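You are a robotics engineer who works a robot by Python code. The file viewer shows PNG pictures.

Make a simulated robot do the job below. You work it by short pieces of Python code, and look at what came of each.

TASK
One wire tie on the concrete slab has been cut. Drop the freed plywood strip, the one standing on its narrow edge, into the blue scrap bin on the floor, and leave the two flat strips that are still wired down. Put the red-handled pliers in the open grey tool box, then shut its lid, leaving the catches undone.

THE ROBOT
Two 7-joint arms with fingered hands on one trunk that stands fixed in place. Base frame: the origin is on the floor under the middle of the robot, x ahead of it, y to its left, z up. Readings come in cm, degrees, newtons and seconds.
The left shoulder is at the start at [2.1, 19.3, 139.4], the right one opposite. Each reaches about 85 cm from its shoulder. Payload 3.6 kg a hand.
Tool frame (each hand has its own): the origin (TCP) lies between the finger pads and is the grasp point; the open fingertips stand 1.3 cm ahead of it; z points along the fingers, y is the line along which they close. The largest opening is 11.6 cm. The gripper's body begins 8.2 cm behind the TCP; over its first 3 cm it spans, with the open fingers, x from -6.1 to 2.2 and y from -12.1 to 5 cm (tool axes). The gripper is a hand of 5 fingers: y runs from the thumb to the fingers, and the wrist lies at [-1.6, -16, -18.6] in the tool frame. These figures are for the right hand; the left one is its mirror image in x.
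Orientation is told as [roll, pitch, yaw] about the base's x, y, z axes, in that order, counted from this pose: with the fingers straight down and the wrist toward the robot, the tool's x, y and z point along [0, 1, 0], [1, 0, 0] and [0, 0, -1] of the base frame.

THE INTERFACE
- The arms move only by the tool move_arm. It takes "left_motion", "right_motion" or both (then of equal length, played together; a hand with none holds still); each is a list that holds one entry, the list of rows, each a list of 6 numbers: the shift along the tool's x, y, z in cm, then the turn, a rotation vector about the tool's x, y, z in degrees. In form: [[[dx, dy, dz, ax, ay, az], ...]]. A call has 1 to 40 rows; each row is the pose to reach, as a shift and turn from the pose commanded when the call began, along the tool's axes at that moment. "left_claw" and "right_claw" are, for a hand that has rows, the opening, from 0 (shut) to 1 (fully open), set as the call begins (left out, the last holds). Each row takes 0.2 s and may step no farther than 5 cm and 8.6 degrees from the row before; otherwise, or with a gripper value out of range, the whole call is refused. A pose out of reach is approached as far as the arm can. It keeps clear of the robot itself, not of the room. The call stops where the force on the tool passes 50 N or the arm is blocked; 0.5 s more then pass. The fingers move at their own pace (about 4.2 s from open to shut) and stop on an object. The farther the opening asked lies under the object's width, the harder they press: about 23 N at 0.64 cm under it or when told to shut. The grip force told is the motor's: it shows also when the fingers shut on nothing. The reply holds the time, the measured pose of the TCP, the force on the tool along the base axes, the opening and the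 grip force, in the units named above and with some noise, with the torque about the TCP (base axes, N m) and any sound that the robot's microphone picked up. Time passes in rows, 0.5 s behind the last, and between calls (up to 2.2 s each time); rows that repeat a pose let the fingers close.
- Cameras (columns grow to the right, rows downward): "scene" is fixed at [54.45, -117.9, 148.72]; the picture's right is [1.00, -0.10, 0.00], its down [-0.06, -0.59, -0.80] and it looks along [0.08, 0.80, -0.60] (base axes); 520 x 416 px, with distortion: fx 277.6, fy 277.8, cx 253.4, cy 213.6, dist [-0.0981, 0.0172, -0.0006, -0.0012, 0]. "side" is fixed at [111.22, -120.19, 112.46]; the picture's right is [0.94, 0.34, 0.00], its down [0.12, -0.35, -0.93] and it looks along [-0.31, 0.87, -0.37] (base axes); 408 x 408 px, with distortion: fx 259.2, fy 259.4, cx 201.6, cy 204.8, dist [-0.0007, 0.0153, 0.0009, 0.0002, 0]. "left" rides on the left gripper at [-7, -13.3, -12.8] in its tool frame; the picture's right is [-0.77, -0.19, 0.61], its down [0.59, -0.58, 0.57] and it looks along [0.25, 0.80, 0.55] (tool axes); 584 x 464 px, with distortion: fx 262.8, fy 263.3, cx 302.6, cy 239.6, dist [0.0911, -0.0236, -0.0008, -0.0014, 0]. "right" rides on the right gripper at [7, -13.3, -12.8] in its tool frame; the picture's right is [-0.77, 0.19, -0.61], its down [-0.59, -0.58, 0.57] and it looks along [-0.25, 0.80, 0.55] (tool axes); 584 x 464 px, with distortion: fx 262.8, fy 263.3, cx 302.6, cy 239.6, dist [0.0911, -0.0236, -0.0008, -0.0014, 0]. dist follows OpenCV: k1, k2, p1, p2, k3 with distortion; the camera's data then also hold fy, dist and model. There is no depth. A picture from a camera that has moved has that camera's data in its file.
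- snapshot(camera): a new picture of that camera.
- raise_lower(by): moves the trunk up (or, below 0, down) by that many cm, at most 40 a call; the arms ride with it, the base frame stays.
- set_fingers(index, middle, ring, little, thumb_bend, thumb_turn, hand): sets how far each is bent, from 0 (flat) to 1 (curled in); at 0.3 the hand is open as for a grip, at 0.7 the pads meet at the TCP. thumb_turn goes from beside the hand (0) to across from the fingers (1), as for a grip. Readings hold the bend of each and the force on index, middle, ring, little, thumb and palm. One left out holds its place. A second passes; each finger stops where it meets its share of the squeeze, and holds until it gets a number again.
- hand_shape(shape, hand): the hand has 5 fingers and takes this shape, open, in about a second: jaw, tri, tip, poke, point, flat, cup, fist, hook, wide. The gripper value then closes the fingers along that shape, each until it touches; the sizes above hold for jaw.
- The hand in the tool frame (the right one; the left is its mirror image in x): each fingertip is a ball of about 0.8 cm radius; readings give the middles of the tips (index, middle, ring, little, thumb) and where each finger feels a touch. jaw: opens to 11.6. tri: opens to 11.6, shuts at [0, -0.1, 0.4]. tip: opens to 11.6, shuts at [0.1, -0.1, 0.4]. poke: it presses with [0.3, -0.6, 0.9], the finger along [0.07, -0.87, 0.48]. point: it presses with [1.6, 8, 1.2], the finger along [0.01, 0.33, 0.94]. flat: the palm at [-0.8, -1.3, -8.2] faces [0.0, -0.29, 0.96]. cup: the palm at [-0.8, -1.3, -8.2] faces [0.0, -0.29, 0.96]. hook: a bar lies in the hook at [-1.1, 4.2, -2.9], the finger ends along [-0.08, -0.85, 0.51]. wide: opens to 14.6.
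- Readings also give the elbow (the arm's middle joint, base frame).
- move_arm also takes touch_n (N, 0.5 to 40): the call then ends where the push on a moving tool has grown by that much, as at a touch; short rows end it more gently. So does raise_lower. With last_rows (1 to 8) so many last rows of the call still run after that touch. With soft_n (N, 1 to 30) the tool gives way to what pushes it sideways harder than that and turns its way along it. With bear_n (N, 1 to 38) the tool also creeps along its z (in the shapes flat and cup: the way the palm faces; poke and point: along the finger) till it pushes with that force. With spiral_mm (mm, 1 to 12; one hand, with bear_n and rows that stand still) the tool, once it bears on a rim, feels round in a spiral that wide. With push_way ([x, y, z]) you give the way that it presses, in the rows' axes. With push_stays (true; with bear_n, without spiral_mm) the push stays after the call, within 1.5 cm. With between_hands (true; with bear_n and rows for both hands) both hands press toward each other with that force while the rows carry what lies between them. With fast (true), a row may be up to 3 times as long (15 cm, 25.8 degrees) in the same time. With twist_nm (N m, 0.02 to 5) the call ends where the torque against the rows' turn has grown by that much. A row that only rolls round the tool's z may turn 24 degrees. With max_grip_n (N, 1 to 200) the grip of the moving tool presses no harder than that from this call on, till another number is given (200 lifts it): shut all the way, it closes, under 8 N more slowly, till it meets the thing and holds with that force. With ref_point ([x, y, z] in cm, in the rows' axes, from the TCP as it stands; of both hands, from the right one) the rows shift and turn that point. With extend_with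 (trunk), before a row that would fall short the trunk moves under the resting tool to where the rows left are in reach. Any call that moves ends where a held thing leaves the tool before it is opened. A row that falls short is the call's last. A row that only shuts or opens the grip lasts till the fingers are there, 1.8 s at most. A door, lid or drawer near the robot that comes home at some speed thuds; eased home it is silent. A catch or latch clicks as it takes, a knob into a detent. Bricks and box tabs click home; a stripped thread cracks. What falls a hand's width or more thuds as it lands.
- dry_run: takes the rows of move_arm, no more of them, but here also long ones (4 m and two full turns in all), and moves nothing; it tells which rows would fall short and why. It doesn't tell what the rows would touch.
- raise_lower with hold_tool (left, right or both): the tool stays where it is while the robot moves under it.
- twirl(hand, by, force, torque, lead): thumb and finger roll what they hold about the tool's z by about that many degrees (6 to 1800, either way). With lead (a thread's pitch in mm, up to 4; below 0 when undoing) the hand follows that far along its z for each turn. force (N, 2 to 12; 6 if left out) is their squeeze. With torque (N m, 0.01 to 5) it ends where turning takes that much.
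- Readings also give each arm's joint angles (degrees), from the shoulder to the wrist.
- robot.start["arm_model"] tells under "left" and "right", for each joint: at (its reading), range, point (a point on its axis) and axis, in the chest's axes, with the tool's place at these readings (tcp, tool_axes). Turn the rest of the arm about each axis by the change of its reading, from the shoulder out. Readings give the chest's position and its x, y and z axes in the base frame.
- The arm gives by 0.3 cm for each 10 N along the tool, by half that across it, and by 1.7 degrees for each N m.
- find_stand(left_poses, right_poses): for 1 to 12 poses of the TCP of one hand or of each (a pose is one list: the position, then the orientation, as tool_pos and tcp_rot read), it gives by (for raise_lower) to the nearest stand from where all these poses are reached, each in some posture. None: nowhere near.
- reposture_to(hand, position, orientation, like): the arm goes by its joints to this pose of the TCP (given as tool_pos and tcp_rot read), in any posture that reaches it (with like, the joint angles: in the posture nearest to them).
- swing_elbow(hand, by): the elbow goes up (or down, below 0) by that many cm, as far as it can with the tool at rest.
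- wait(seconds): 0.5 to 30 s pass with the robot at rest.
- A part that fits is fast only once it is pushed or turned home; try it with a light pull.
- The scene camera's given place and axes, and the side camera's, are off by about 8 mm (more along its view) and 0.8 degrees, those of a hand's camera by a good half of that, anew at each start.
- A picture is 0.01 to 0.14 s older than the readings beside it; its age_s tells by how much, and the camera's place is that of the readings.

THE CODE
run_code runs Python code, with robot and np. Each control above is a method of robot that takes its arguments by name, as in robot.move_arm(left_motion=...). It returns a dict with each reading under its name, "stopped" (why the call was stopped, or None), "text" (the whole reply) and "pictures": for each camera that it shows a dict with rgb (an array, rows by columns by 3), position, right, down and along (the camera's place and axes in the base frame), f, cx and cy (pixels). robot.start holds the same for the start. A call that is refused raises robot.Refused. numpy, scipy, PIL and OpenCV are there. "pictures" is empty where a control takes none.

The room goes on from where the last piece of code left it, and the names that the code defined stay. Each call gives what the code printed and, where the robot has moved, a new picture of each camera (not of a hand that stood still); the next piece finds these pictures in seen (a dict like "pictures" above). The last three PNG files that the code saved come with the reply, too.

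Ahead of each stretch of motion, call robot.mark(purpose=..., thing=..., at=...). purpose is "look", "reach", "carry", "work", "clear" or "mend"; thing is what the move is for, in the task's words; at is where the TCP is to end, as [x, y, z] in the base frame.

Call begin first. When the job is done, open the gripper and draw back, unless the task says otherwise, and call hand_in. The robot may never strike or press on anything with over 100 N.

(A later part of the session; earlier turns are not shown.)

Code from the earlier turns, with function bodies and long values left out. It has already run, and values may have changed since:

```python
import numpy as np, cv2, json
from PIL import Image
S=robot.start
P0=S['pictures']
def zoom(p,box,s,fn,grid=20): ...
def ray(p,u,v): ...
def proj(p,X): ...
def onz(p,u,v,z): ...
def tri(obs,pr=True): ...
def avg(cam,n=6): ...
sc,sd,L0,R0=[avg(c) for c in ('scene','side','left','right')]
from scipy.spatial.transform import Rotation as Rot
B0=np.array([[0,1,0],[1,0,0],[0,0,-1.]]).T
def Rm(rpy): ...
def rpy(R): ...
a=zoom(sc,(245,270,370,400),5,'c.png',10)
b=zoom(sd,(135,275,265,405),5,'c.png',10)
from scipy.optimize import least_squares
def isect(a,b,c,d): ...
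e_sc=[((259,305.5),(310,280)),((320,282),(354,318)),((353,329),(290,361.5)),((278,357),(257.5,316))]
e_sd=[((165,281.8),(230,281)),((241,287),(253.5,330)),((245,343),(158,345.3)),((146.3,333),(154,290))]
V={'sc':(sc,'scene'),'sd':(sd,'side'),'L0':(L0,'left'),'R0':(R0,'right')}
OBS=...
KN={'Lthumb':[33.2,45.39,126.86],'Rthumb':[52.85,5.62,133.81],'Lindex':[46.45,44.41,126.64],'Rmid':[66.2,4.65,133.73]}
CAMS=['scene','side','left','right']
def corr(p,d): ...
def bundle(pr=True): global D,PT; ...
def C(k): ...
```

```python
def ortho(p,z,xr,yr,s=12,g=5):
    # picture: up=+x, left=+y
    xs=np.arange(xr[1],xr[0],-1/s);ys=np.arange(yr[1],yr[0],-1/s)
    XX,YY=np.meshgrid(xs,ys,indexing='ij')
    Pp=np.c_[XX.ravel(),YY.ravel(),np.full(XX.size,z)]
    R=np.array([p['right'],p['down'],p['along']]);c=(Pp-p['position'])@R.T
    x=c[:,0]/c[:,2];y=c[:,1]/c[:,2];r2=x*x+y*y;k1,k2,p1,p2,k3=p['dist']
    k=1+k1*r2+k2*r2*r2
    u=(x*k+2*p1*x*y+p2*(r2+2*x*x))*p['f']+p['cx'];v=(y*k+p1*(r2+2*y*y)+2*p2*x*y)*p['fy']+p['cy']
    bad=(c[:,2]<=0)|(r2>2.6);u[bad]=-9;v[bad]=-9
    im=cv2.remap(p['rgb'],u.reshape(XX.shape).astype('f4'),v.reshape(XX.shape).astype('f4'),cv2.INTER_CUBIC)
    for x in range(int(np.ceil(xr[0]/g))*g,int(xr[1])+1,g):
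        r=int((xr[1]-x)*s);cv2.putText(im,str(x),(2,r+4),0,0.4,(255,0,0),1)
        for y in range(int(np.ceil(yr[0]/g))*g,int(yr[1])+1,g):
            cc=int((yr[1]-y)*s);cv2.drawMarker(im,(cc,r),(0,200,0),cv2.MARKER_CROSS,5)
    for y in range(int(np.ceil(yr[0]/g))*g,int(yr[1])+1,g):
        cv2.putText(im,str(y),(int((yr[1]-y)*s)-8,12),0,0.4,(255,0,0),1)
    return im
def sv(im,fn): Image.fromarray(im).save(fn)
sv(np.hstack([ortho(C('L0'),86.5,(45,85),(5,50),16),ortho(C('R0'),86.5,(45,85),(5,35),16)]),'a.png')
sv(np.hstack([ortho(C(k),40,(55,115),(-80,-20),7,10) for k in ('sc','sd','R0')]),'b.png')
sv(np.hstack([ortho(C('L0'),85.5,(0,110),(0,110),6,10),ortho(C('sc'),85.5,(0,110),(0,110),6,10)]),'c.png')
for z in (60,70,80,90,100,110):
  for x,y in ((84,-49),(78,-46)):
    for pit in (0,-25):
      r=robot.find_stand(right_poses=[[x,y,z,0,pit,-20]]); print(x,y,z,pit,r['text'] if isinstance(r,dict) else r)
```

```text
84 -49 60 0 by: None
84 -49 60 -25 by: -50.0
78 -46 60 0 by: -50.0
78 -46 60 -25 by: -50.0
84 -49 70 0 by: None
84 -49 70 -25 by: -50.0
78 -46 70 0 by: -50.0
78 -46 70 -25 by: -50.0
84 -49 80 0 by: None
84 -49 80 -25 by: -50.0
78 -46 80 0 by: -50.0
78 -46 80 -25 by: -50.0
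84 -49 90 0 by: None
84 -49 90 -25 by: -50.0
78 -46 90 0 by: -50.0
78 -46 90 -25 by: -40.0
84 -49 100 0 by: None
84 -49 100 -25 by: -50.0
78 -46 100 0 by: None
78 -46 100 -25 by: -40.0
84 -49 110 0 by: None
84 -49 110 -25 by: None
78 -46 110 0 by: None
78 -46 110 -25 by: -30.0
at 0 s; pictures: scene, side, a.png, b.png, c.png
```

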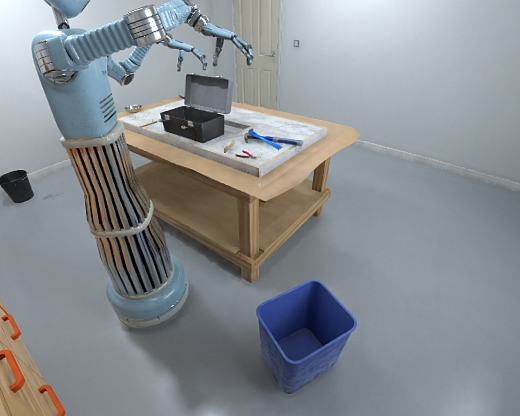

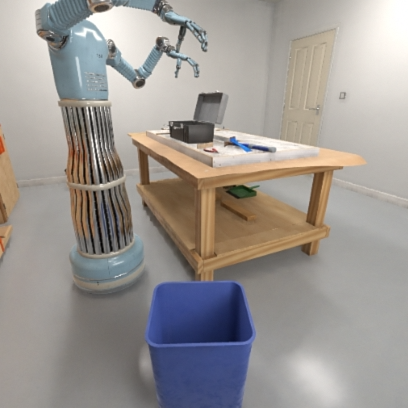

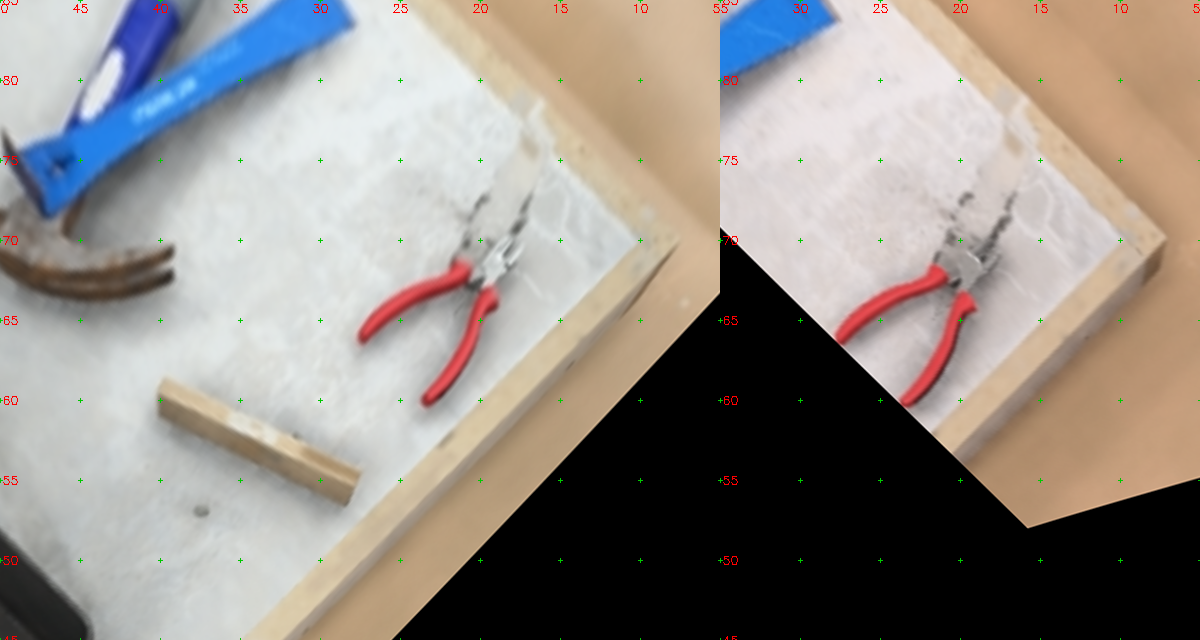

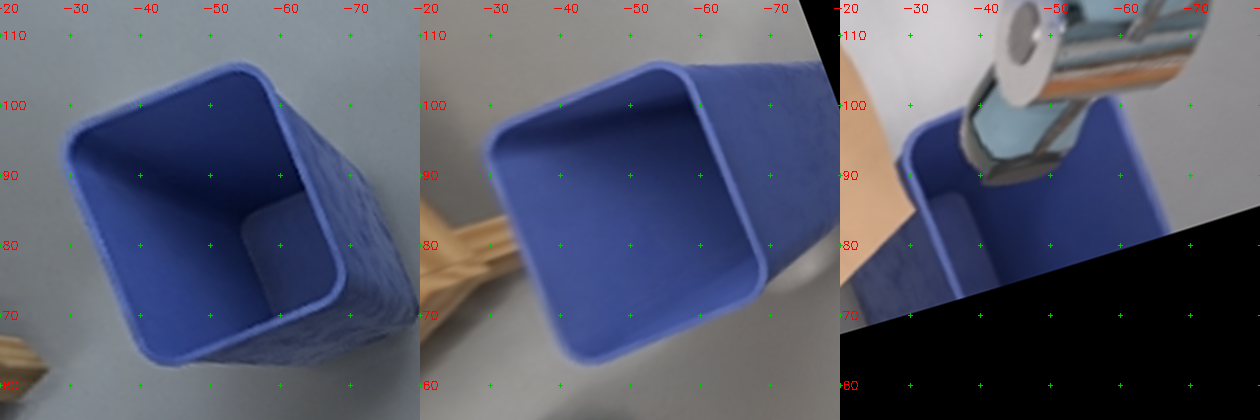

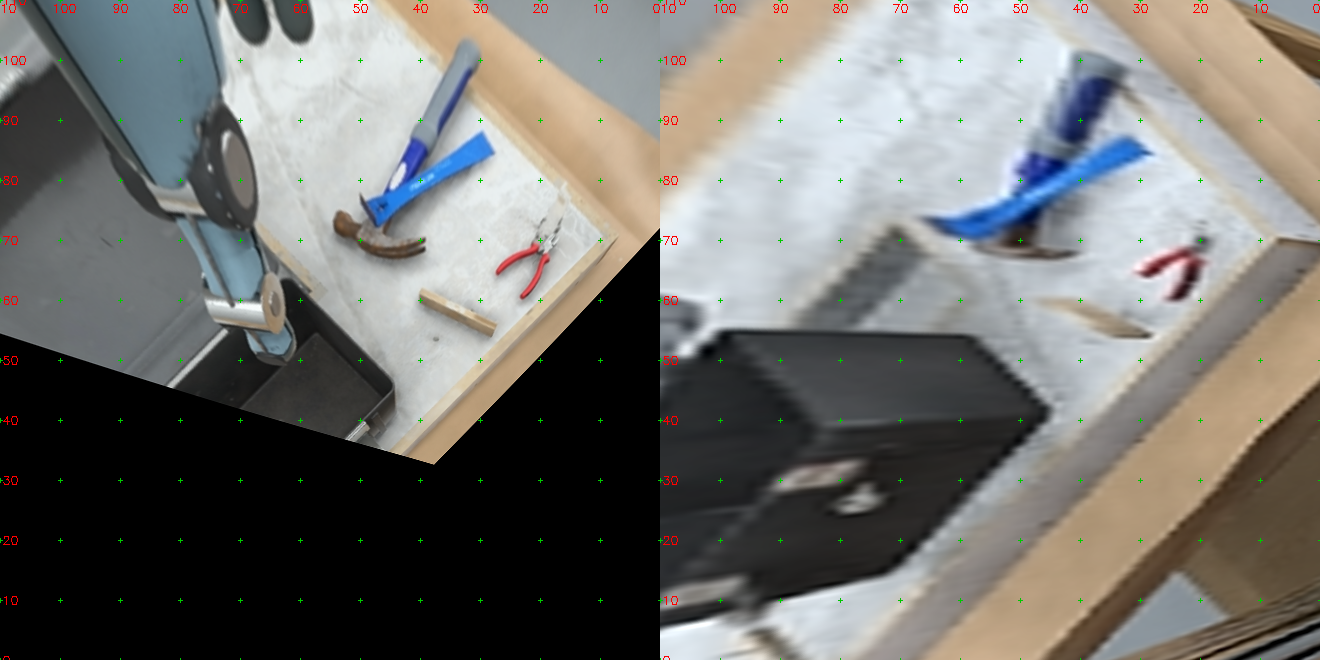

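```python
def Rz(a): return Rot.from_euler('z',a,degrees=True).as_matrix()
def fs(**k):
    return robot.find_stand(**k)['by']
print('strip right')
for pos in ([57,34,87.3],[55.7,31.3,87.3]):
  for roll in (0,15,30):
    print(pos,roll,[(pit,fs(right_poses=[pos+[roll,pit,-26]])) for pit in (-15,0,15,30)], [(pit,fs(right_poses=[pos+[-roll,pit,154]])) for pit in (0,15,30)])
print('strip left',fs(left_poses=[[57,34,87.3,0,0,-26]]))
print('pliers left',[(y,fs(left_poses=[[65.5,22,86.8,0,0,y]])) for y in (48,-42,-132)])
print('pliers right',[(y,fs(right_poses=[[65.5,22,86.8,0,0,y]])) for y in (48,-42,-132)])
print('box left',[(y,fs(left_poses=[[37,64,88,0,0,y]])) for y in (135,90,45,0,-45,-90,-135)])
print('box right',[(y,fs(right_poses=[[42,58,88,0,0,y]])) for y in (135,90,45)])
def rows_to(p0,R0_,poses):
    return [[*(R0_.T@(np.array(p)-p0)),*np.degrees(Rot.from_matrix(R0_.T@R).as_rotvec())] for p,R in poses]
r=robot.dry_run(right_motion=[rows_to(np.array(S['right_tool_pos']),Rm([0,0,0]),[([57,34,110],Rm([15,0,-26])),([57,34,87.3],Rm([15,0,-26]))])])
print(r)
```

```text
strip right
[57, 34, 87.3] 0 [(-15, None), (0, None), (15, None), (30, None)] [(0, None), (15, None), (30, None)]
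[57, 34, 87.3] 15 [(-15, None), (0, None), (15, None), (30, None)] [(0, None), (15, None), (30, None)]
[57, 34, 87.3] 30 [(-15, None), (0, None), (15, None), (30, None)] [(0, None), (15, None), (30, None)]
[55.7, 31.3, 87.3] 0 [(-15, None), (0, None), (15, None), (30, None)] [(0, None), (15, None), (30, None)]
[55.7, 31.3, 87.3] 15 [(-15, None), (0, None), (15, None), (30, None)] [(0, None), (15, None), (30, None)]
[55.7, 31.3, 87.3] 30 [(-15, None), (0, -30.0), (15, -40.0), (30, -40.0)] [(0, None), (15, None), (30, None)]
strip left -20.0
pliers left [(48, -30.0), (-42, -40.0), (-132, None)]
pliers right [(48, -50.0), (-42, None), (-132, None)]
box left [(135, -40.0), (90, -20.0), (45, -10.0), (0, -30.0), (-45, None), (-90, None), (-135, None)]
box right [(135, None), (90, None), (45, None)]
{'stopped': None, 'text': "right hand would fall short: row 1, 2 (row 1: the arm would meet the robot's body; short by 10.4 cm and 8.0 degrees; no clear posture reaches the last pose from here; with extend_with the robot looks for a place from which the rows are in reach)\nright fingertips at the last pose, as now bent (base frame): [[63.3, 31.9, 87.0], [62.5, 30.3, 86.5], [61.6, 28.6, 86.6], [60.7, 26.8, 88.1], [50.9, 37.0, 86.9]]", 'right hand would fall short': "row 1, 2 (row 1: the arm would meet the robot's body; short by 10.4 cm and 8.0 degrees; no clear posture reaches the last pose from here; with extend_with the robot looks for a place from which the rows are in reach)", 'right fingertips at the last pose, as now bent (base frame)': [[63.3, 31.9, 87.0], [62.5, 30.3, 86.5], [61.6, 28.6, 86.6], [60.7, 26.8, 88.1], [50.9, 37.0, 86.9]], 'pictures': {}}
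at 0 s; pictures: scene, side
```

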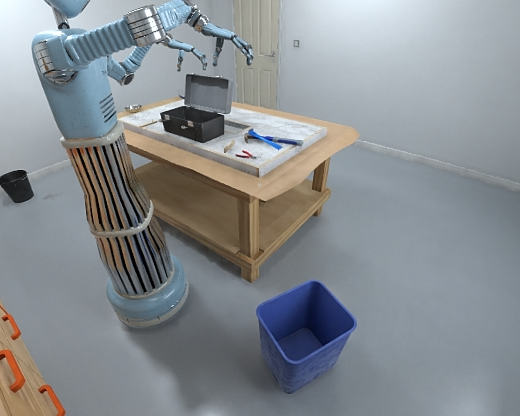

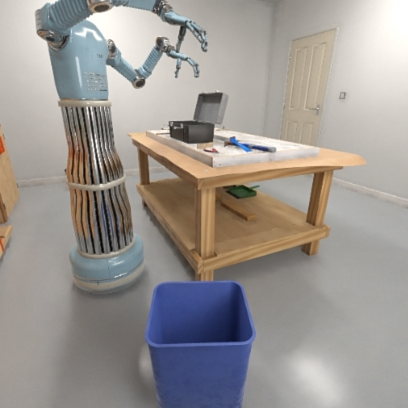

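```python
import time
t0=time.time()
sN=PT['stripNtop'];sF=PT['stripFtop'];sC=(sN+sF)/2;su=(sF-sN);su[2]=0;su/=np.linalg.norm(su)
for off in (0,-2,-3.5):
  pos=list((sC+off*su)[:2])+[87.8]
  for yaw in (-26,-16):
    for roll in (15,25,35,45):
      print(off,yaw,roll,[(pit,fs(right_poses=[pos+[roll,pit,yaw]])) for pit in (0,12,24)])
print(time.time()-t0)
for pos in ([72,-44,70],[72,-44,85],[76,-45,80]):
  print(pos,[(yaw,pit,fs(left_poses=[pos+[0,pit,yaw]])) for yaw in (-40,-60) for pit in (-20,-40)])
print(time.time()-t0)
```

```text
0 -26 15 [(0, None), (12, None), (24, None)]
0 -26 25 [(0, None), (12, None), (24, None)]
0 -26 35 [(0, None), (12, None), (24, -40.0)]
0 -26 45 [(0, -40.0), (12, -40.0), (24, -40.0)]
0 -16 15 [(0, None), (12, None), (24, None)]
0 -16 25 [(0, None), (12, None), (24, None)]
0 -16 35 [(0, -40.0), (12, -40.0), (24, -40.0)]
0 -16 45 [(0, -50.0), (12, -40.0), (24, -40.0)]
-2 -26 15 [(0, None), (12, None), (24, None)]
-2 -26 25 [(0, None), (12, None), (24, None)]
-2 -26 35 [(0, -30.0), (12, -40.0), (24, -40.0)]
-2 -26 45 [(0, -40.0), (12, -40.0), (24, -40.0)]
-2 -16 15 [(0, None), (12, None), (24, None)]
-2 -16 25 [(0, -40.0), (12, -40.0), (24, -40.0)]
-2 -16 35 [(0, -40.0), (12, -40.0), (24, -40.0)]
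-2 -16 45 [(0, -40.0), (12, -40.0), (24, -40.0)]
-3.5 -26 15 [(0, None), (12, None), (24, None)]
-3.5 -26 25 [(0, None), (12, -30.0), (24, -40.0)]
-3.5 -26 35 [(0, -40.0), (12, -40.0), (24, -40.0)]
-3.5 -26 45 [(0, -40.0), (12, -40.0), (24, -40.0)]
-3.5 -16 15 [(0, None), (12, -30.0), (24, None)]
-3.5 -16 25 [(0, -40.0), (12, -40.0), (24, -40.0)]
-3.5 -16 35 [(0, -40.0), (12, -40.0), (24, -40.0)]
-3.5 -16 45 [(0, -40.0), (12, -40.0), (24, -40.0)]
6.727568626403809
[72, -44, 70] [(-40, -20, None), (-40, -40, None), (-60, -20, None), (-60, -40, None)]
[72, -44, 85] [(-40, -20, None), (-40, -40, None), (-60, -20, None), (-60, -40, None)]
[76, -45, 80] [(-40, -20, None), (-40, -40, None), (-60, -20, None), (-60, -40, None)]
7.843627691268921
at 0 s; pictures: scene, side
```

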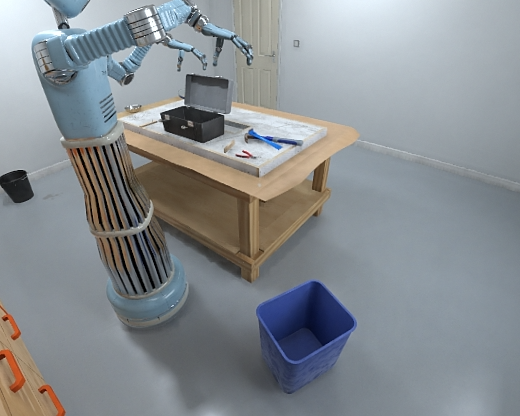

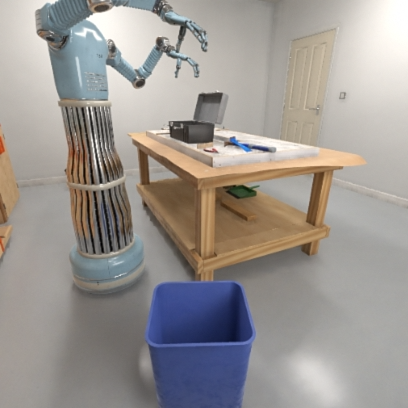

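```python
print('table edge',[onz(C('sc'),u,v,80) for u,v in ((265,200.5),(192,169.5),(128,144))],[onz(C('sd'),u,v,80) for u,v in ((198,178),(165,158),(366,163))])
for n,a,b in (('rimFL',(159.6,113.3),(168.3,121)),('rimFR',(201.5,123),(187,125)),('rimBR',(223.5,115),(213.7,123.7)),('rimBL',(183.5,105.8),(192.5,120.3)),('botFR',(202.5,142.5),(187,143.3)),('botBR',(223.6,133.6),(212.5,141.5)),('lidTRback',(233,80),(228,94.5)),('lidBRback',(230,112),(221.5,123.5))):
    print(n,end=' ');PT[n]=tri([(C('sc'),*a),(C('sd'),*b)])
AM=S['arm_model']
def fk(h,q,chest):
    m=AM[h];R=np.eye(3);t=np.zeros(3);pts=[]
    for i in range(7):
        p=np.array(m['point'][i]);a=np.array(m['axis'][i]);a=a/np.linalg.norm(a)
        pts.append(R@p+t)
        Ri=Rot.from_rotvec(a*np.radians(q[i]-m['at'][i])).as_matrix()
        t=R@(p-Ri@p)+t;R=R@Ri
    cp,cR=chest
    return cp+cR@(R@np.array(m['tcp'])+t),cR@R@np.array(m['tool_axes']).T,np.array(pts)@cR.T+cp
def chest_of(r): return np.array(r['chest position']),np.array(r['chest axes']).T
for h in ('left','right'): print(fk(h,S[h+'_joint angles'],chest_of(S)))
sv(np.hstack([ortho(C('L0'),98.7,(5,65),(35,95),10),ortho(C('sc'),98.7,(5,65),(35,95),10)]),'a.png')
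a=zoom(sc,(40,110,280,340),3,'b.png'); b=zoom(sd,(40,80,240,310),3,'b.png'); sv(np.hstack([a,b]),'b.png')
zoom(L0,(400,360,520,464),9,'c.png',10)
```

```text
table edge [array([ 70.72, -14.45,  80.  ]), array([35.91, 20.83, 80.  ]), array([-10.21,  65.57,  80.  ])] [array([ 70.89, -14.55,  80.  ]), array([36.54, 19.33, 80.  ]), array([149.3,  49. ,  80. ])]
rimFL [13.55 70.77 97.53] [[0.0, -0.1], [-0.0, 0.1]]
rimFR [42.04 41.94 98.07] [[-0.3, 0.6], [0.4, -0.5]]
rimBR [55.13 57.48 97.83] [[0.0, -0.1], [-0.0, 0.1]]
rimBL [27.62 86.63 97.44] [[0.1, -0.2], [-0.1, 0.1]]
botFR [41.28 43.09 86.  ] [[-0.2, 0.4], [0.3, -0.3]]
botBR [54.36 58.03 85.66] [[0.0, -0.1], [-0.0, 0.1]]
lidTRback [ 62.35  65.72 116.61] [[-0.1, 0.1], [0.1, -0.1]]
lidBRback [59.31 62.75 97.85] [[-0.1, 0.2], [0.1, -0.1]]
(array([ 39.88,  45.43, 127.15]), array([[ 0.,  1.,  0.],
       [ 1., -0.,  0.],
       [ 0.,  0., -1.]]), array([[  2.19,  12.43, 139.35],
       [  2.05,  19.23, 139.34],
       [  1.56,  27.45, 134.88],
       [  2.68,  47.6 , 126.06],
       [ 10.08,  49.27, 132.03],
       [ 23.86,  47.04, 145.77],
       [ 27.95,  47.04, 142.1 ]]))
(array([ 59.47,   5.47, 134.27]), array([[-0.,  1.,  0.],
       [ 1.,  0.,  0.],
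       [ 0.,  0., -1.]]), array([[  2.19, -12.49, 139.35],
       [  4.19, -18.61, 141.53],
       [ 13.06, -20.87, 143.51],
       [ 34.37, -23.33, 148.52],
       [ 39.16, -15.12, 150.34],
       [ 43.45,   3.82, 152.89],
       [ 47.54,   3.82, 149.22]]))
at 0 s; pictures: a.png, b.png, c.png
```

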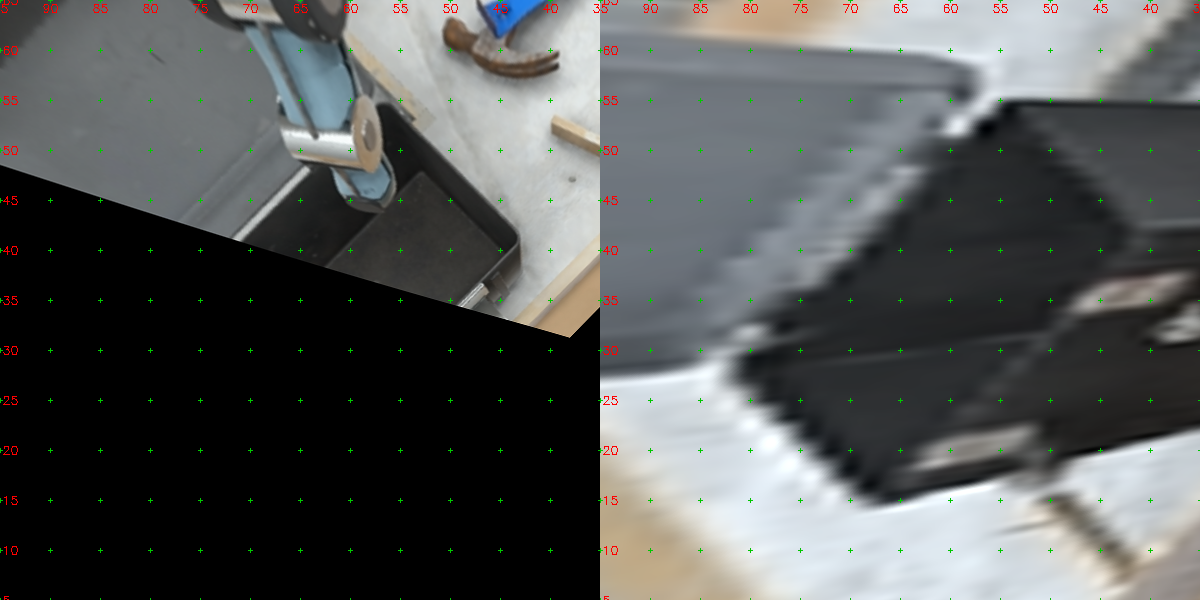

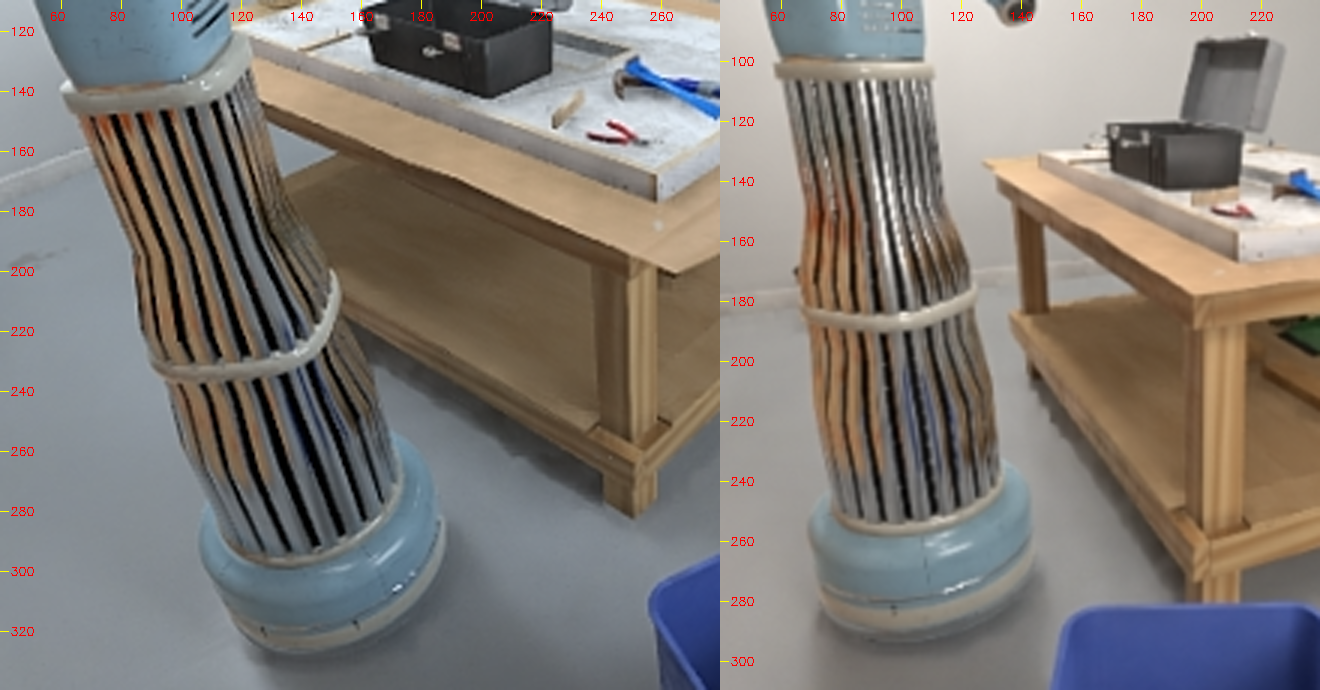

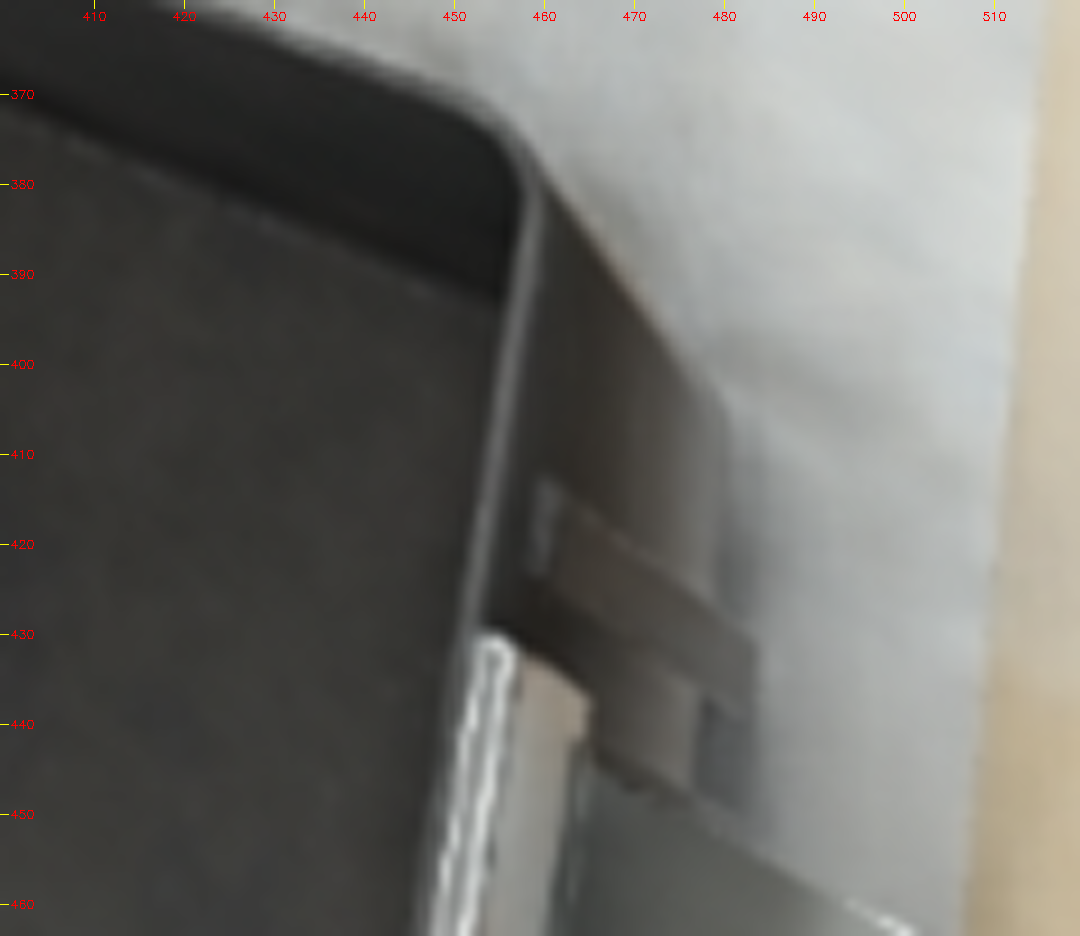

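```python
robot.mark(purpose='reach',thing='freed plywood strip',at=[56.0,32.0,88.0])
r=robot.raise_lower(by=-35,hold_tool='left')
print(r['text']); last=r
```

```text
t: 5.9
left_tool_pos: [39.94, 45.55, 127.17]
left_tcp_rot: [0.1, 0.0, 0.0]
left_force: [0.5, -0.8, -1.0]
left_moment: [0.01, 0.01, 0.01]
left_grip_width: 11.58
left_grip_force: 0.0
left_shape: jaw
left_bend: [0.3, 0.3, 0.3, 0.3, 0.3, 0.98]
left_finger forces: [0.0, 0.1, 0.0, 0.1, 0.1, 0.0]
left_fingertips: [[-0.98, 6.56, 0.57], [1.05, 6.6, 0.5], [2.86, 6.59, -0.07], [4.35, 6.65, -2.02], [0.0, -6.69, 0.35]]
left_joint angles: [21.0, 115.7, 56.0, 70.0, 99.5, -107.3, 4.2]
left_elbow: [12.04, 46.74, 119.79]
right_tool_pos: [59.53, 5.55, 99.26]
right_tcp_rot: [0.0, 0.1, -0.1]
right_force: [0.6, 0.5, -0.5]
right_moment: [0.0, 0.03, -0.03]
right_grip_width: 11.59
right_grip_force: 0.0
right_shape: jaw
right_bend: [0.3, 0.3, 0.3, 0.3, 0.3, 0.98]
right_finger forces: [0.0, 0.0, 0.0, 0.0, 0.1, 0.0]
right_fingertips: [[0.89, 6.58, 0.53], [-0.92, 6.6, 0.53], [-2.69, 6.58, 0.0], [-4.39, 6.59, -2.05], [0.03, -6.75, 0.47]]
right_joint angles: [115.4, 42.6, -71.5, 105.6, -119.3, 91.1, -92.5]
right_elbow: [40.5, -24.86, 115.28]
trunk travel left (down, up): [-23.6, 52.6]
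chest position: [6.97, 0.03, 104.35]
chest axes: [[0.9731, -0.0001, -0.2303], [0.0, 1.0, -0.0004], [0.2303, 0.0004, 0.9731]]
at 6 s; pictures: scene, right, side
```

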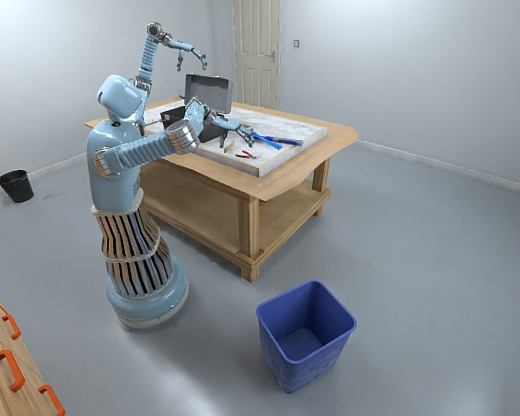

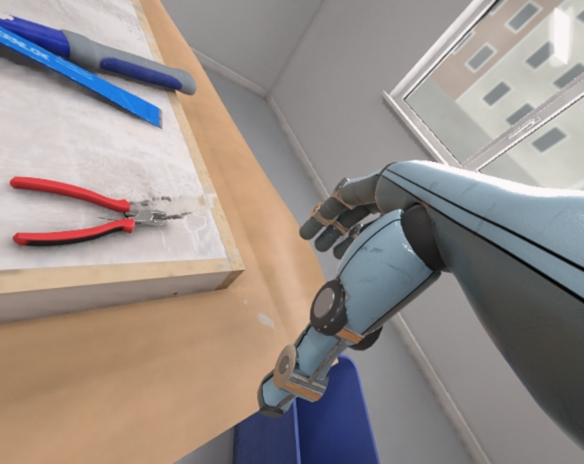

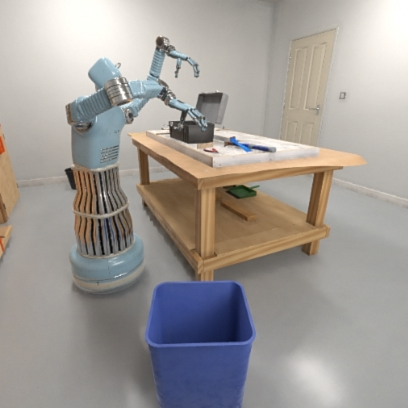

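```python
R1=avg('right');V['R1']=(R1,'right')
zoom(R1,(0,60,290,340),4,'a.png')
for n in ('corner','cornerb','pryA','pryB','h1','h2','ham','spot'): print(n,proj(C('R1'),PT[n]))
CMD={h:(np.array(last[h+'_tool_pos']),Rm(last[h+'_tcp_rot'])) for h in ('left','right')}
from scipy.spatial.transform import Slerp
from scipy.interpolate import PchipInterpolator
def path(start,wps,step=3.5,ang=6.5,n=None,ease=True):
    ps=[np.array(start[0],float)]+[np.array(w[0],float) for w in wps];Rs=[start[1]]+[w[1] for w in wps]
    c=[0]
    for i in range(len(wps)):
        c.append(c[-1]+max(np.linalg.norm(ps[i+1]-ps[i])/step,np.degrees(Rot.from_matrix(Rs[i].T@Rs[i+1]).magnitude())/ang,1e-3))
    f=PchipInterpolator(c,np.array(ps));sl=Slerp(c,Rot.from_matrix(Rs))
    if n is None: n=int(np.ceil(c[-1]))+(2 if ease else 0)
    w=np.ones(n)
    if ease and n>=4: w[0]=w[-1]=0.35;w[1]=w[-2]=0.7
    t=np.minimum(np.cumsum(w)/w.sum()*c[-1],c[-1])
    return [(f(x),sl(x).as_matrix()) for x in t]
def dry(**k):
    r=robot.dry_run(**{h+'_motion':[rows_to(*CMD[h],ps)] for h,ps in k.items()})
    return ' | '.join(l for l in r['text'].split('\n') if 'fingertips' not in l)
for off in (-1,-2,-3):
  for roll in (30,35,40):
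   for yaw in (-26,-21):
    g=np.r_[(sC+off*su)[:2],87.8];Rg=Rm([roll,0,yaw])
    print(off,roll,yaw,dry(right=path(CMD['right'],[(g+[0,0,6]-2*su,Rg),(g,Rg)])))
```

```text
corner [[244.16 268.23]]
cornerb [[224.93 287.64]]
pryA [[162.51 128.07]]
pryB [[161.38 108.28]]
h1 [[ 19.4  235.01]]
h2 [[ 20.92 180.36]]
ham [[194.56  84.52]]
spot [[264.94 319.8 ]]
-1 30 -26 right hand would fall short: row 9, 10, 11, 12 (row 9: the arm would meet the robot's body; short by 1.0 cm and 2.0 degrees; no clear posture reaches the last pose from here; it does with the tool turned by [6.0, 12.0, 8.0] degrees about the base axes; with extend_with the robot looks for a place from which the rows are in reach)
-1 30 -21 every row is in reach
-1 35 -26 every row is in reach
-1 35 -21 every row is in reach
-1 40 -26 every row is in reach
-1 40 -21 every row is in reach
-2 30 -26 right hand would fall short: row 10, 11, 12 (row 10: the arm would meet the robot's body; short by 0.9 cm and 0.0 degrees; no clear posture reaches the last pose from here; it does with the tool turned by [6.0, 12.0, 8.0] degrees about the base axes; with extend_with the robot looks for a place from which the rows are in reach)
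-2 30 -21 every row is in reach
-2 35 -26 every row is in reach
-2 35 -21 every row is in reach
-2 40 -26 every row is in reach
-2 40 -21 every row is in reach
-3 30 -26 every row is in reach
-3 30 -21 every row is in reach
-3 35 -26 every row is in reach
-3 35 -21 every row is in reach
-3 40 -26 every row is in reach
-3 40 -21 every row is in reach
at 6 s; pictures: scene, side, a.png
```

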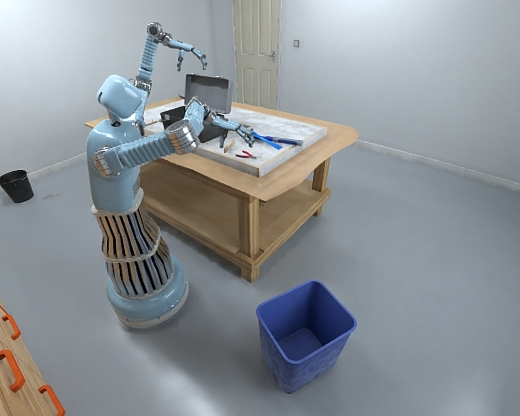

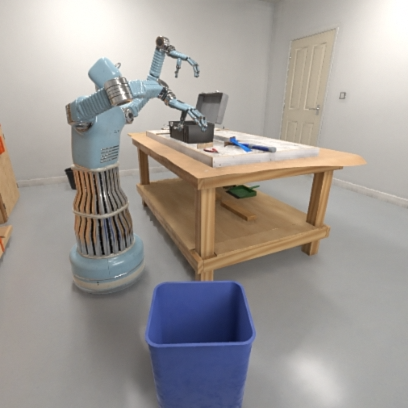

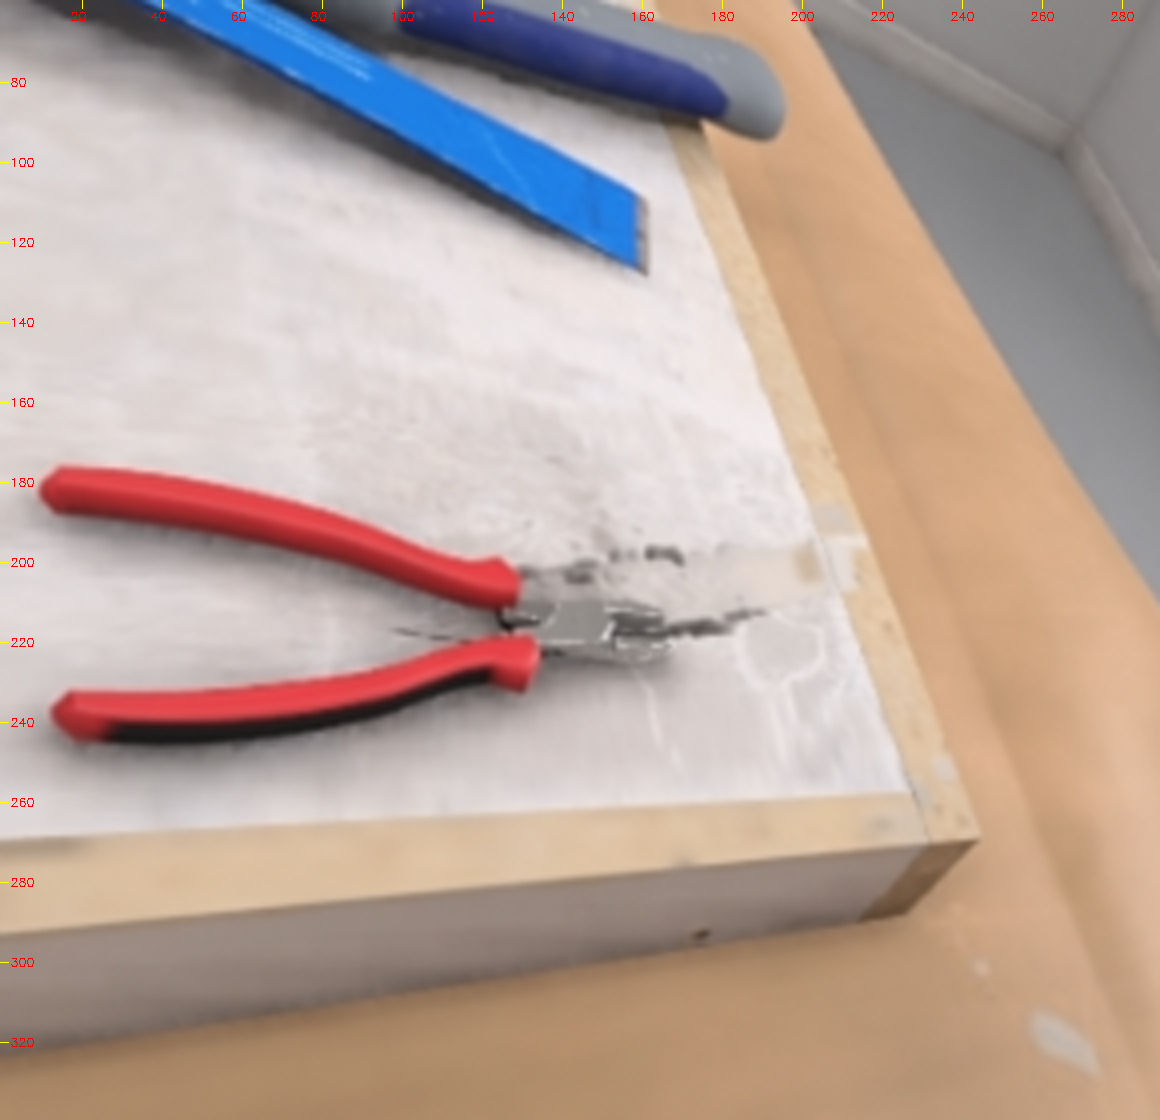

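```python
for n,uv in dict(corner=(244,269.3),cornerb=(226,287.8),pryA=(161.3,128),pryB=(161,108.7),ham=(194.5,85),spot=(265,320.5)).items(): OBS[n]['R1']=uv
OBS['mark1']={'R0':(101.5,315.7),'R1':(165.5,198),'L0':(480.6,205.5)}
OBS['inner']={'R0':(142.5,353),'R1':(226.5,257.5),'L0':(538.3,181)}
OBS['spot2']={'R0':(161,375.5),'R1':(244.7,301.3),'L0':(573.7,178.5)}
OBS['h1']['R1']=(17,238);OBS['h2']['R1']=(15,182)
OBS.pop('bin2');bundle()
sN=PT['stripNtop'];sF=PT['stripFtop'];sC=(sN+sF)/2;su=(sF-sN);su[2]=0;su/=np.linalg.norm(su)
def brief(r,hs=('left','right')):
    print('t',r['t'],'stopped',r['stopped'],'chest',r['chest position'])
    for h in hs:
        print(h,{k[len(h)+1:]:v for k,v in r.items() if k.startswith(h)})
    for k,v in r.items():
        if not k.startswith(('left','right')) and k not in ('t','stopped','text','pictures','chest position','chest axes','trunk travel left (down, up)'): print(k,v)
def go(left=None,right=None,**k):
    global last
    a={}
    for h,ps in (('left',left),('right',right)):
        if ps is not None: a[h+'_motion']=[rows_to(*CMD[h],ps)]
    r=robot.move_arm(**a,**k);last=r
    for h,ps in (('left',left),('right',right)):
        if ps is None: continue
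        m=(np.array(r[h+'_tool_pos']),Rm(r[h+'_tcp_rot']))
        CMD[h]=m if r['stopped'] or np.linalg.norm(m[0]-ps[-1][0])>0.8 else (np.array(ps[-1][0]),ps[-1][1])
    brief(r,[h for h,ps in (('left',left),('right',right)) if ps is not None]);return r
def tips(r,h): return np.array(r[h+'_fingertips'])@Rm(r[h+'_tcp_rot']).T+r[h+'_tool_pos']
g=np.r_[(sC-2*su)[:2],87.8];Rg=Rm([34,0,-24.5])
pre=g+[0,0,6]-1.5*su
pp=path(CMD['right'],[(pre,Rg)],step=3.8)
d=dry(right=pp+[(g,Rg)]);print(g,d)
if 'every row' in d:
    robot.mark(purpose='reach',thing='freed plywood strip',at=g.tolist())
    r=robot.hand_shape(shape='tri',hand='right');brief(r,['right'])
    r=go(right=pp,right_claw=0.5);print(tips(r,'right'))
```

```text
{'scene': array([ 0.26, -0.65,  0.27,  0.26,  0.31,  1.15]), 'side': array([-0.33,  0.14, -0.44, -0.19, -0.23, -0.29]), 'left': array([-0.33,  0.26,  0.5 , -0.23, -0.57, -0.23]), 'right': array([ 0.29,  0.15,  0.74, -0.36,  0.11, -0.2 ])}
corner [70.52  6.92 85.39] {'sc': [0.2, 0.2], 'sd': [-0.2, 0.1], 'L0': [-0.1, -0.6], 'R0': [-0.1, 0.0], 'R1': [-0.2, 0.1]}
cornerb [70.6   6.88 80.03] {'sc': [0.4, 0.3], 'sd': [-0.2, -0.0], 'L0': [-0.5, -2.2], 'R0': [-0.0, 0.2], 'R1': [-0.6, 0.4]}
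pryA [84.25 27.57 85.61] {'R0': [-0.3, 0.0], 'L0': [-0.3, -0.1], 'sc': [0.0, -0.0], 'sd': [-0.2, 0.0], 'R1': [0.2, 0.1]}
pryB [87.11 29.76 86.39] {'R0': [-0.1, 0.1], 'L0': [0.3, -0.2], 'sc': [0.3, -0.1], 'sd': [0.5, -0.1], 'R1': [-0.1, -0.0]}
h1 [59.77 23.36 86.35] {'R0': [0.3, 0.4], 'L0': [-0.1, 0.8], 'sc': [-0.2, -0.7], 'sd': [0.1, -0.2], 'R1': [0.1, -0.2]}
h2 [63.74 27.33 86.41] {'L0': [0.2, 0.5], 'sc': [-0.2, -0.2], 'sd': [-0.1, 0.1], 'R1': [0.1, -0.1]}
ham [99.34 31.43 87.29] {'R0': [0.3, -0.4], 'L0': [0.4, 0.2], 'sc': [0.4, 0.5], 'sd': [-0.6, -0.1], 'R1': [-0.1, -0.1]}
spot [69.55 -0.45 80.09] {'R0': [0.2, -0.2], 'sc': [-0.4, 0.0], 'sd': [0.2, -0.1], 'R1': [-0.1, 0.1]}
stripNtop [53.95 28.02 88.39] {'L0': [-0.0, -0.1], 'sc': [-0.4, -0.0], 'sd': [0.2, 0.2]}
stripFtop [59.75 39.9  88.13] {'L0': [-0.1, -0.0], 'sc': [0.0, -0.0], 'sd': [-0.2, 0.1]}
Lthumb [ 33.15  45.38 126.88] {'sc': [0.4, 0.0], 'sd': [0.1, 0.1]}
Rthumb [ 52.83   5.62 133.79] {'sc': [0.1, -0.1]}
Lindex [ 46.47  44.42 126.69] {'sc': [-0.1, 0.4], 'sd': [-0.1, 0.0]}
Rmid [ 66.2    4.63 133.69] {'sc': [-0.2, -0.4], 'sd': [0.2, 0.1]}
lidTR [ 59.18  61.8  117.84] {'sc': [-0.1, 0.2], 'sd': [0.1, -0.2]}
lidTL [ 31.81  89.35 117.72] {'sc': [0.1, -0.1], 'sd': [-0.1, 0.1]}
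slabR [124.02  60.69  85.21] {'sc': [-0.2, 0.3], 'sd': [0.2, -0.3]}
bin0 [ 95.09 -28.1   39.82] {'sc': [-0.1, 0.3], 'sd': [0.2, -0.2]}
bin1 [107.15 -57.26  40.29] {'sc': [0.1, -0.3], 'sd': [-0.2, 0.2]}
bin3 [ 61.89 -42.66  40.78] {'sc': [0.1, -0.2], 'sd': [-0.1, 0.2]}
mark1 [72.87 19.64 85.66] {'R0': [0.2, 0.3], 'R1': [0.1, -0.2], 'L0': [0.0, 0.4]}
inner [70.42  9.6  85.53] {'R0': [-0.2, -0.3], 'R1': [0.1, 0.1], 'L0': [0.1, -0.0]}
spot2 [70.21  3.6  80.46] {'R0': [-0.1, 0.0], 'R1': [0.3, -0.1], 'L0': [0.1, 0.4]}
[55.97 32.16 87.8 ] every row is in reach
t 6.8 stopped None chest [6.95, 0.03, 104.35]
right {'tool_pos': [59.5, 5.55, 99.25], 'tcp_rot': [0.0, 0.1, -0.1], 'force': [-0.3, -0.4, 0.4], 'moment': [0.0, 0.01, 0.01], 'grip_width': 10.69, 'grip_force': 0.1, 'shape': 'tri', 'bend': [0.3, 0.3, 0.93, 0.93, 0.36, 0.98], 'finger forces': [0.0, 0.1, 0.0, 0.0, 0.0, 0.0], 'fingertips': [[1.03, 6.65, 0.49], [-0.92, 6.6, 0.53], [-2.69, -2.45, -4.77], [-3.68, -2.97, -5.41], [0.03, -6.75, 0.47]], 'joint angles': [115.4, 42.5, -71.5, 105.6, -119.3, 91.2, -92.4], 'elbow': [40.5, -24.86, 115.28]}
t 9.3 stopped None chest [6.86, 0.04, 104.42]
right {'tool_pos': [55.46, 30.85, 93.79], 'tcp_rot': [34.2, -0.1, -24.5], 'force': [0.1, 0.7, 1.3], 'moment': [0.0, -0.01, -0.01], 'grip_width': 5.77, 'grip_force': 0.0, 'shape': 'tri', 'bend': [0.5, 0.5, 0.95, 0.96, 0.5, 1.0], 'finger forces': [0.0, 0.1, 0.0, 0.0, 0.0, 0.0], 'fingertips': [[1.03, 3.66, 0.51], [-1.06, 3.58, 0.45], [-2.5, -2.69, -5.13], [-3.73, -2.94, -5.97], [0.02, -3.81, 0.5]], 'joint angles': [118.3, -1.5, -76.6, 73.8, -136.4, 93.1, -39.9], 'elbow': [37.68, -2.28, 110.21], "joints allow a turn about the tool's z of": [0.0, -50.0]}
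[[59.26 30.37 93.95]
 [58.46 28.8  92.83]
 [50.95 27.46 96.62]
 [50.11 26.21 96.63]
 [52.12 32.7  93.38]]
at 9 s; pictures: scene, right, side
```

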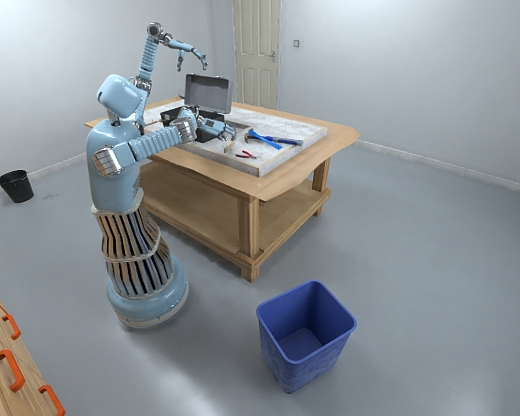

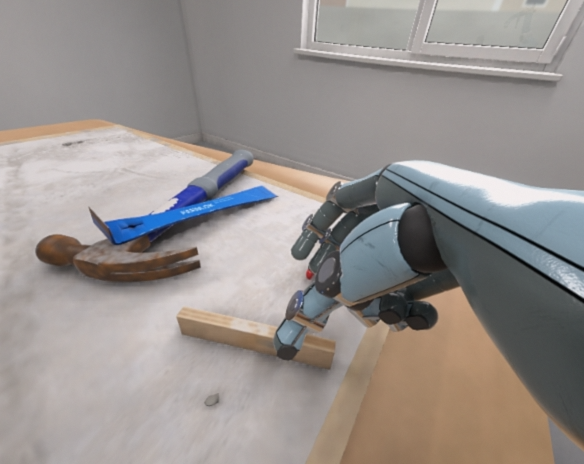

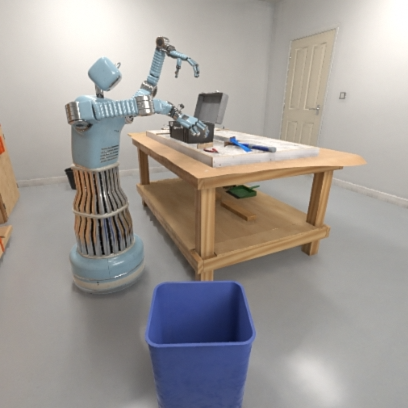

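```python
R2=avg('right');V['R2']=(R2,'right')
zoom(R2,(160,240,380,420),5,'a.png',10)
zoom(L0,(415,265,525,325),10,'b.png',10)
L1=avg('left');zoom(L1,(280,160,584,464),3,'c.png')
for n in ('stripNtop','stripFtop','pryA','pryB','ham','h2'): print(n,proj(C('R2'),PT[n]))
```

```text
stripNtop [[332.02 343.27]]
stripFtop [[180.12 309.34]]
pryA [[276.47 195.36]]
pryB [[261.77 184.29]]
ham [[246.48 154.37]]
h2 [[307.53 273.93]]
at 9 s; pictures: a.png, b.png, c.png
```

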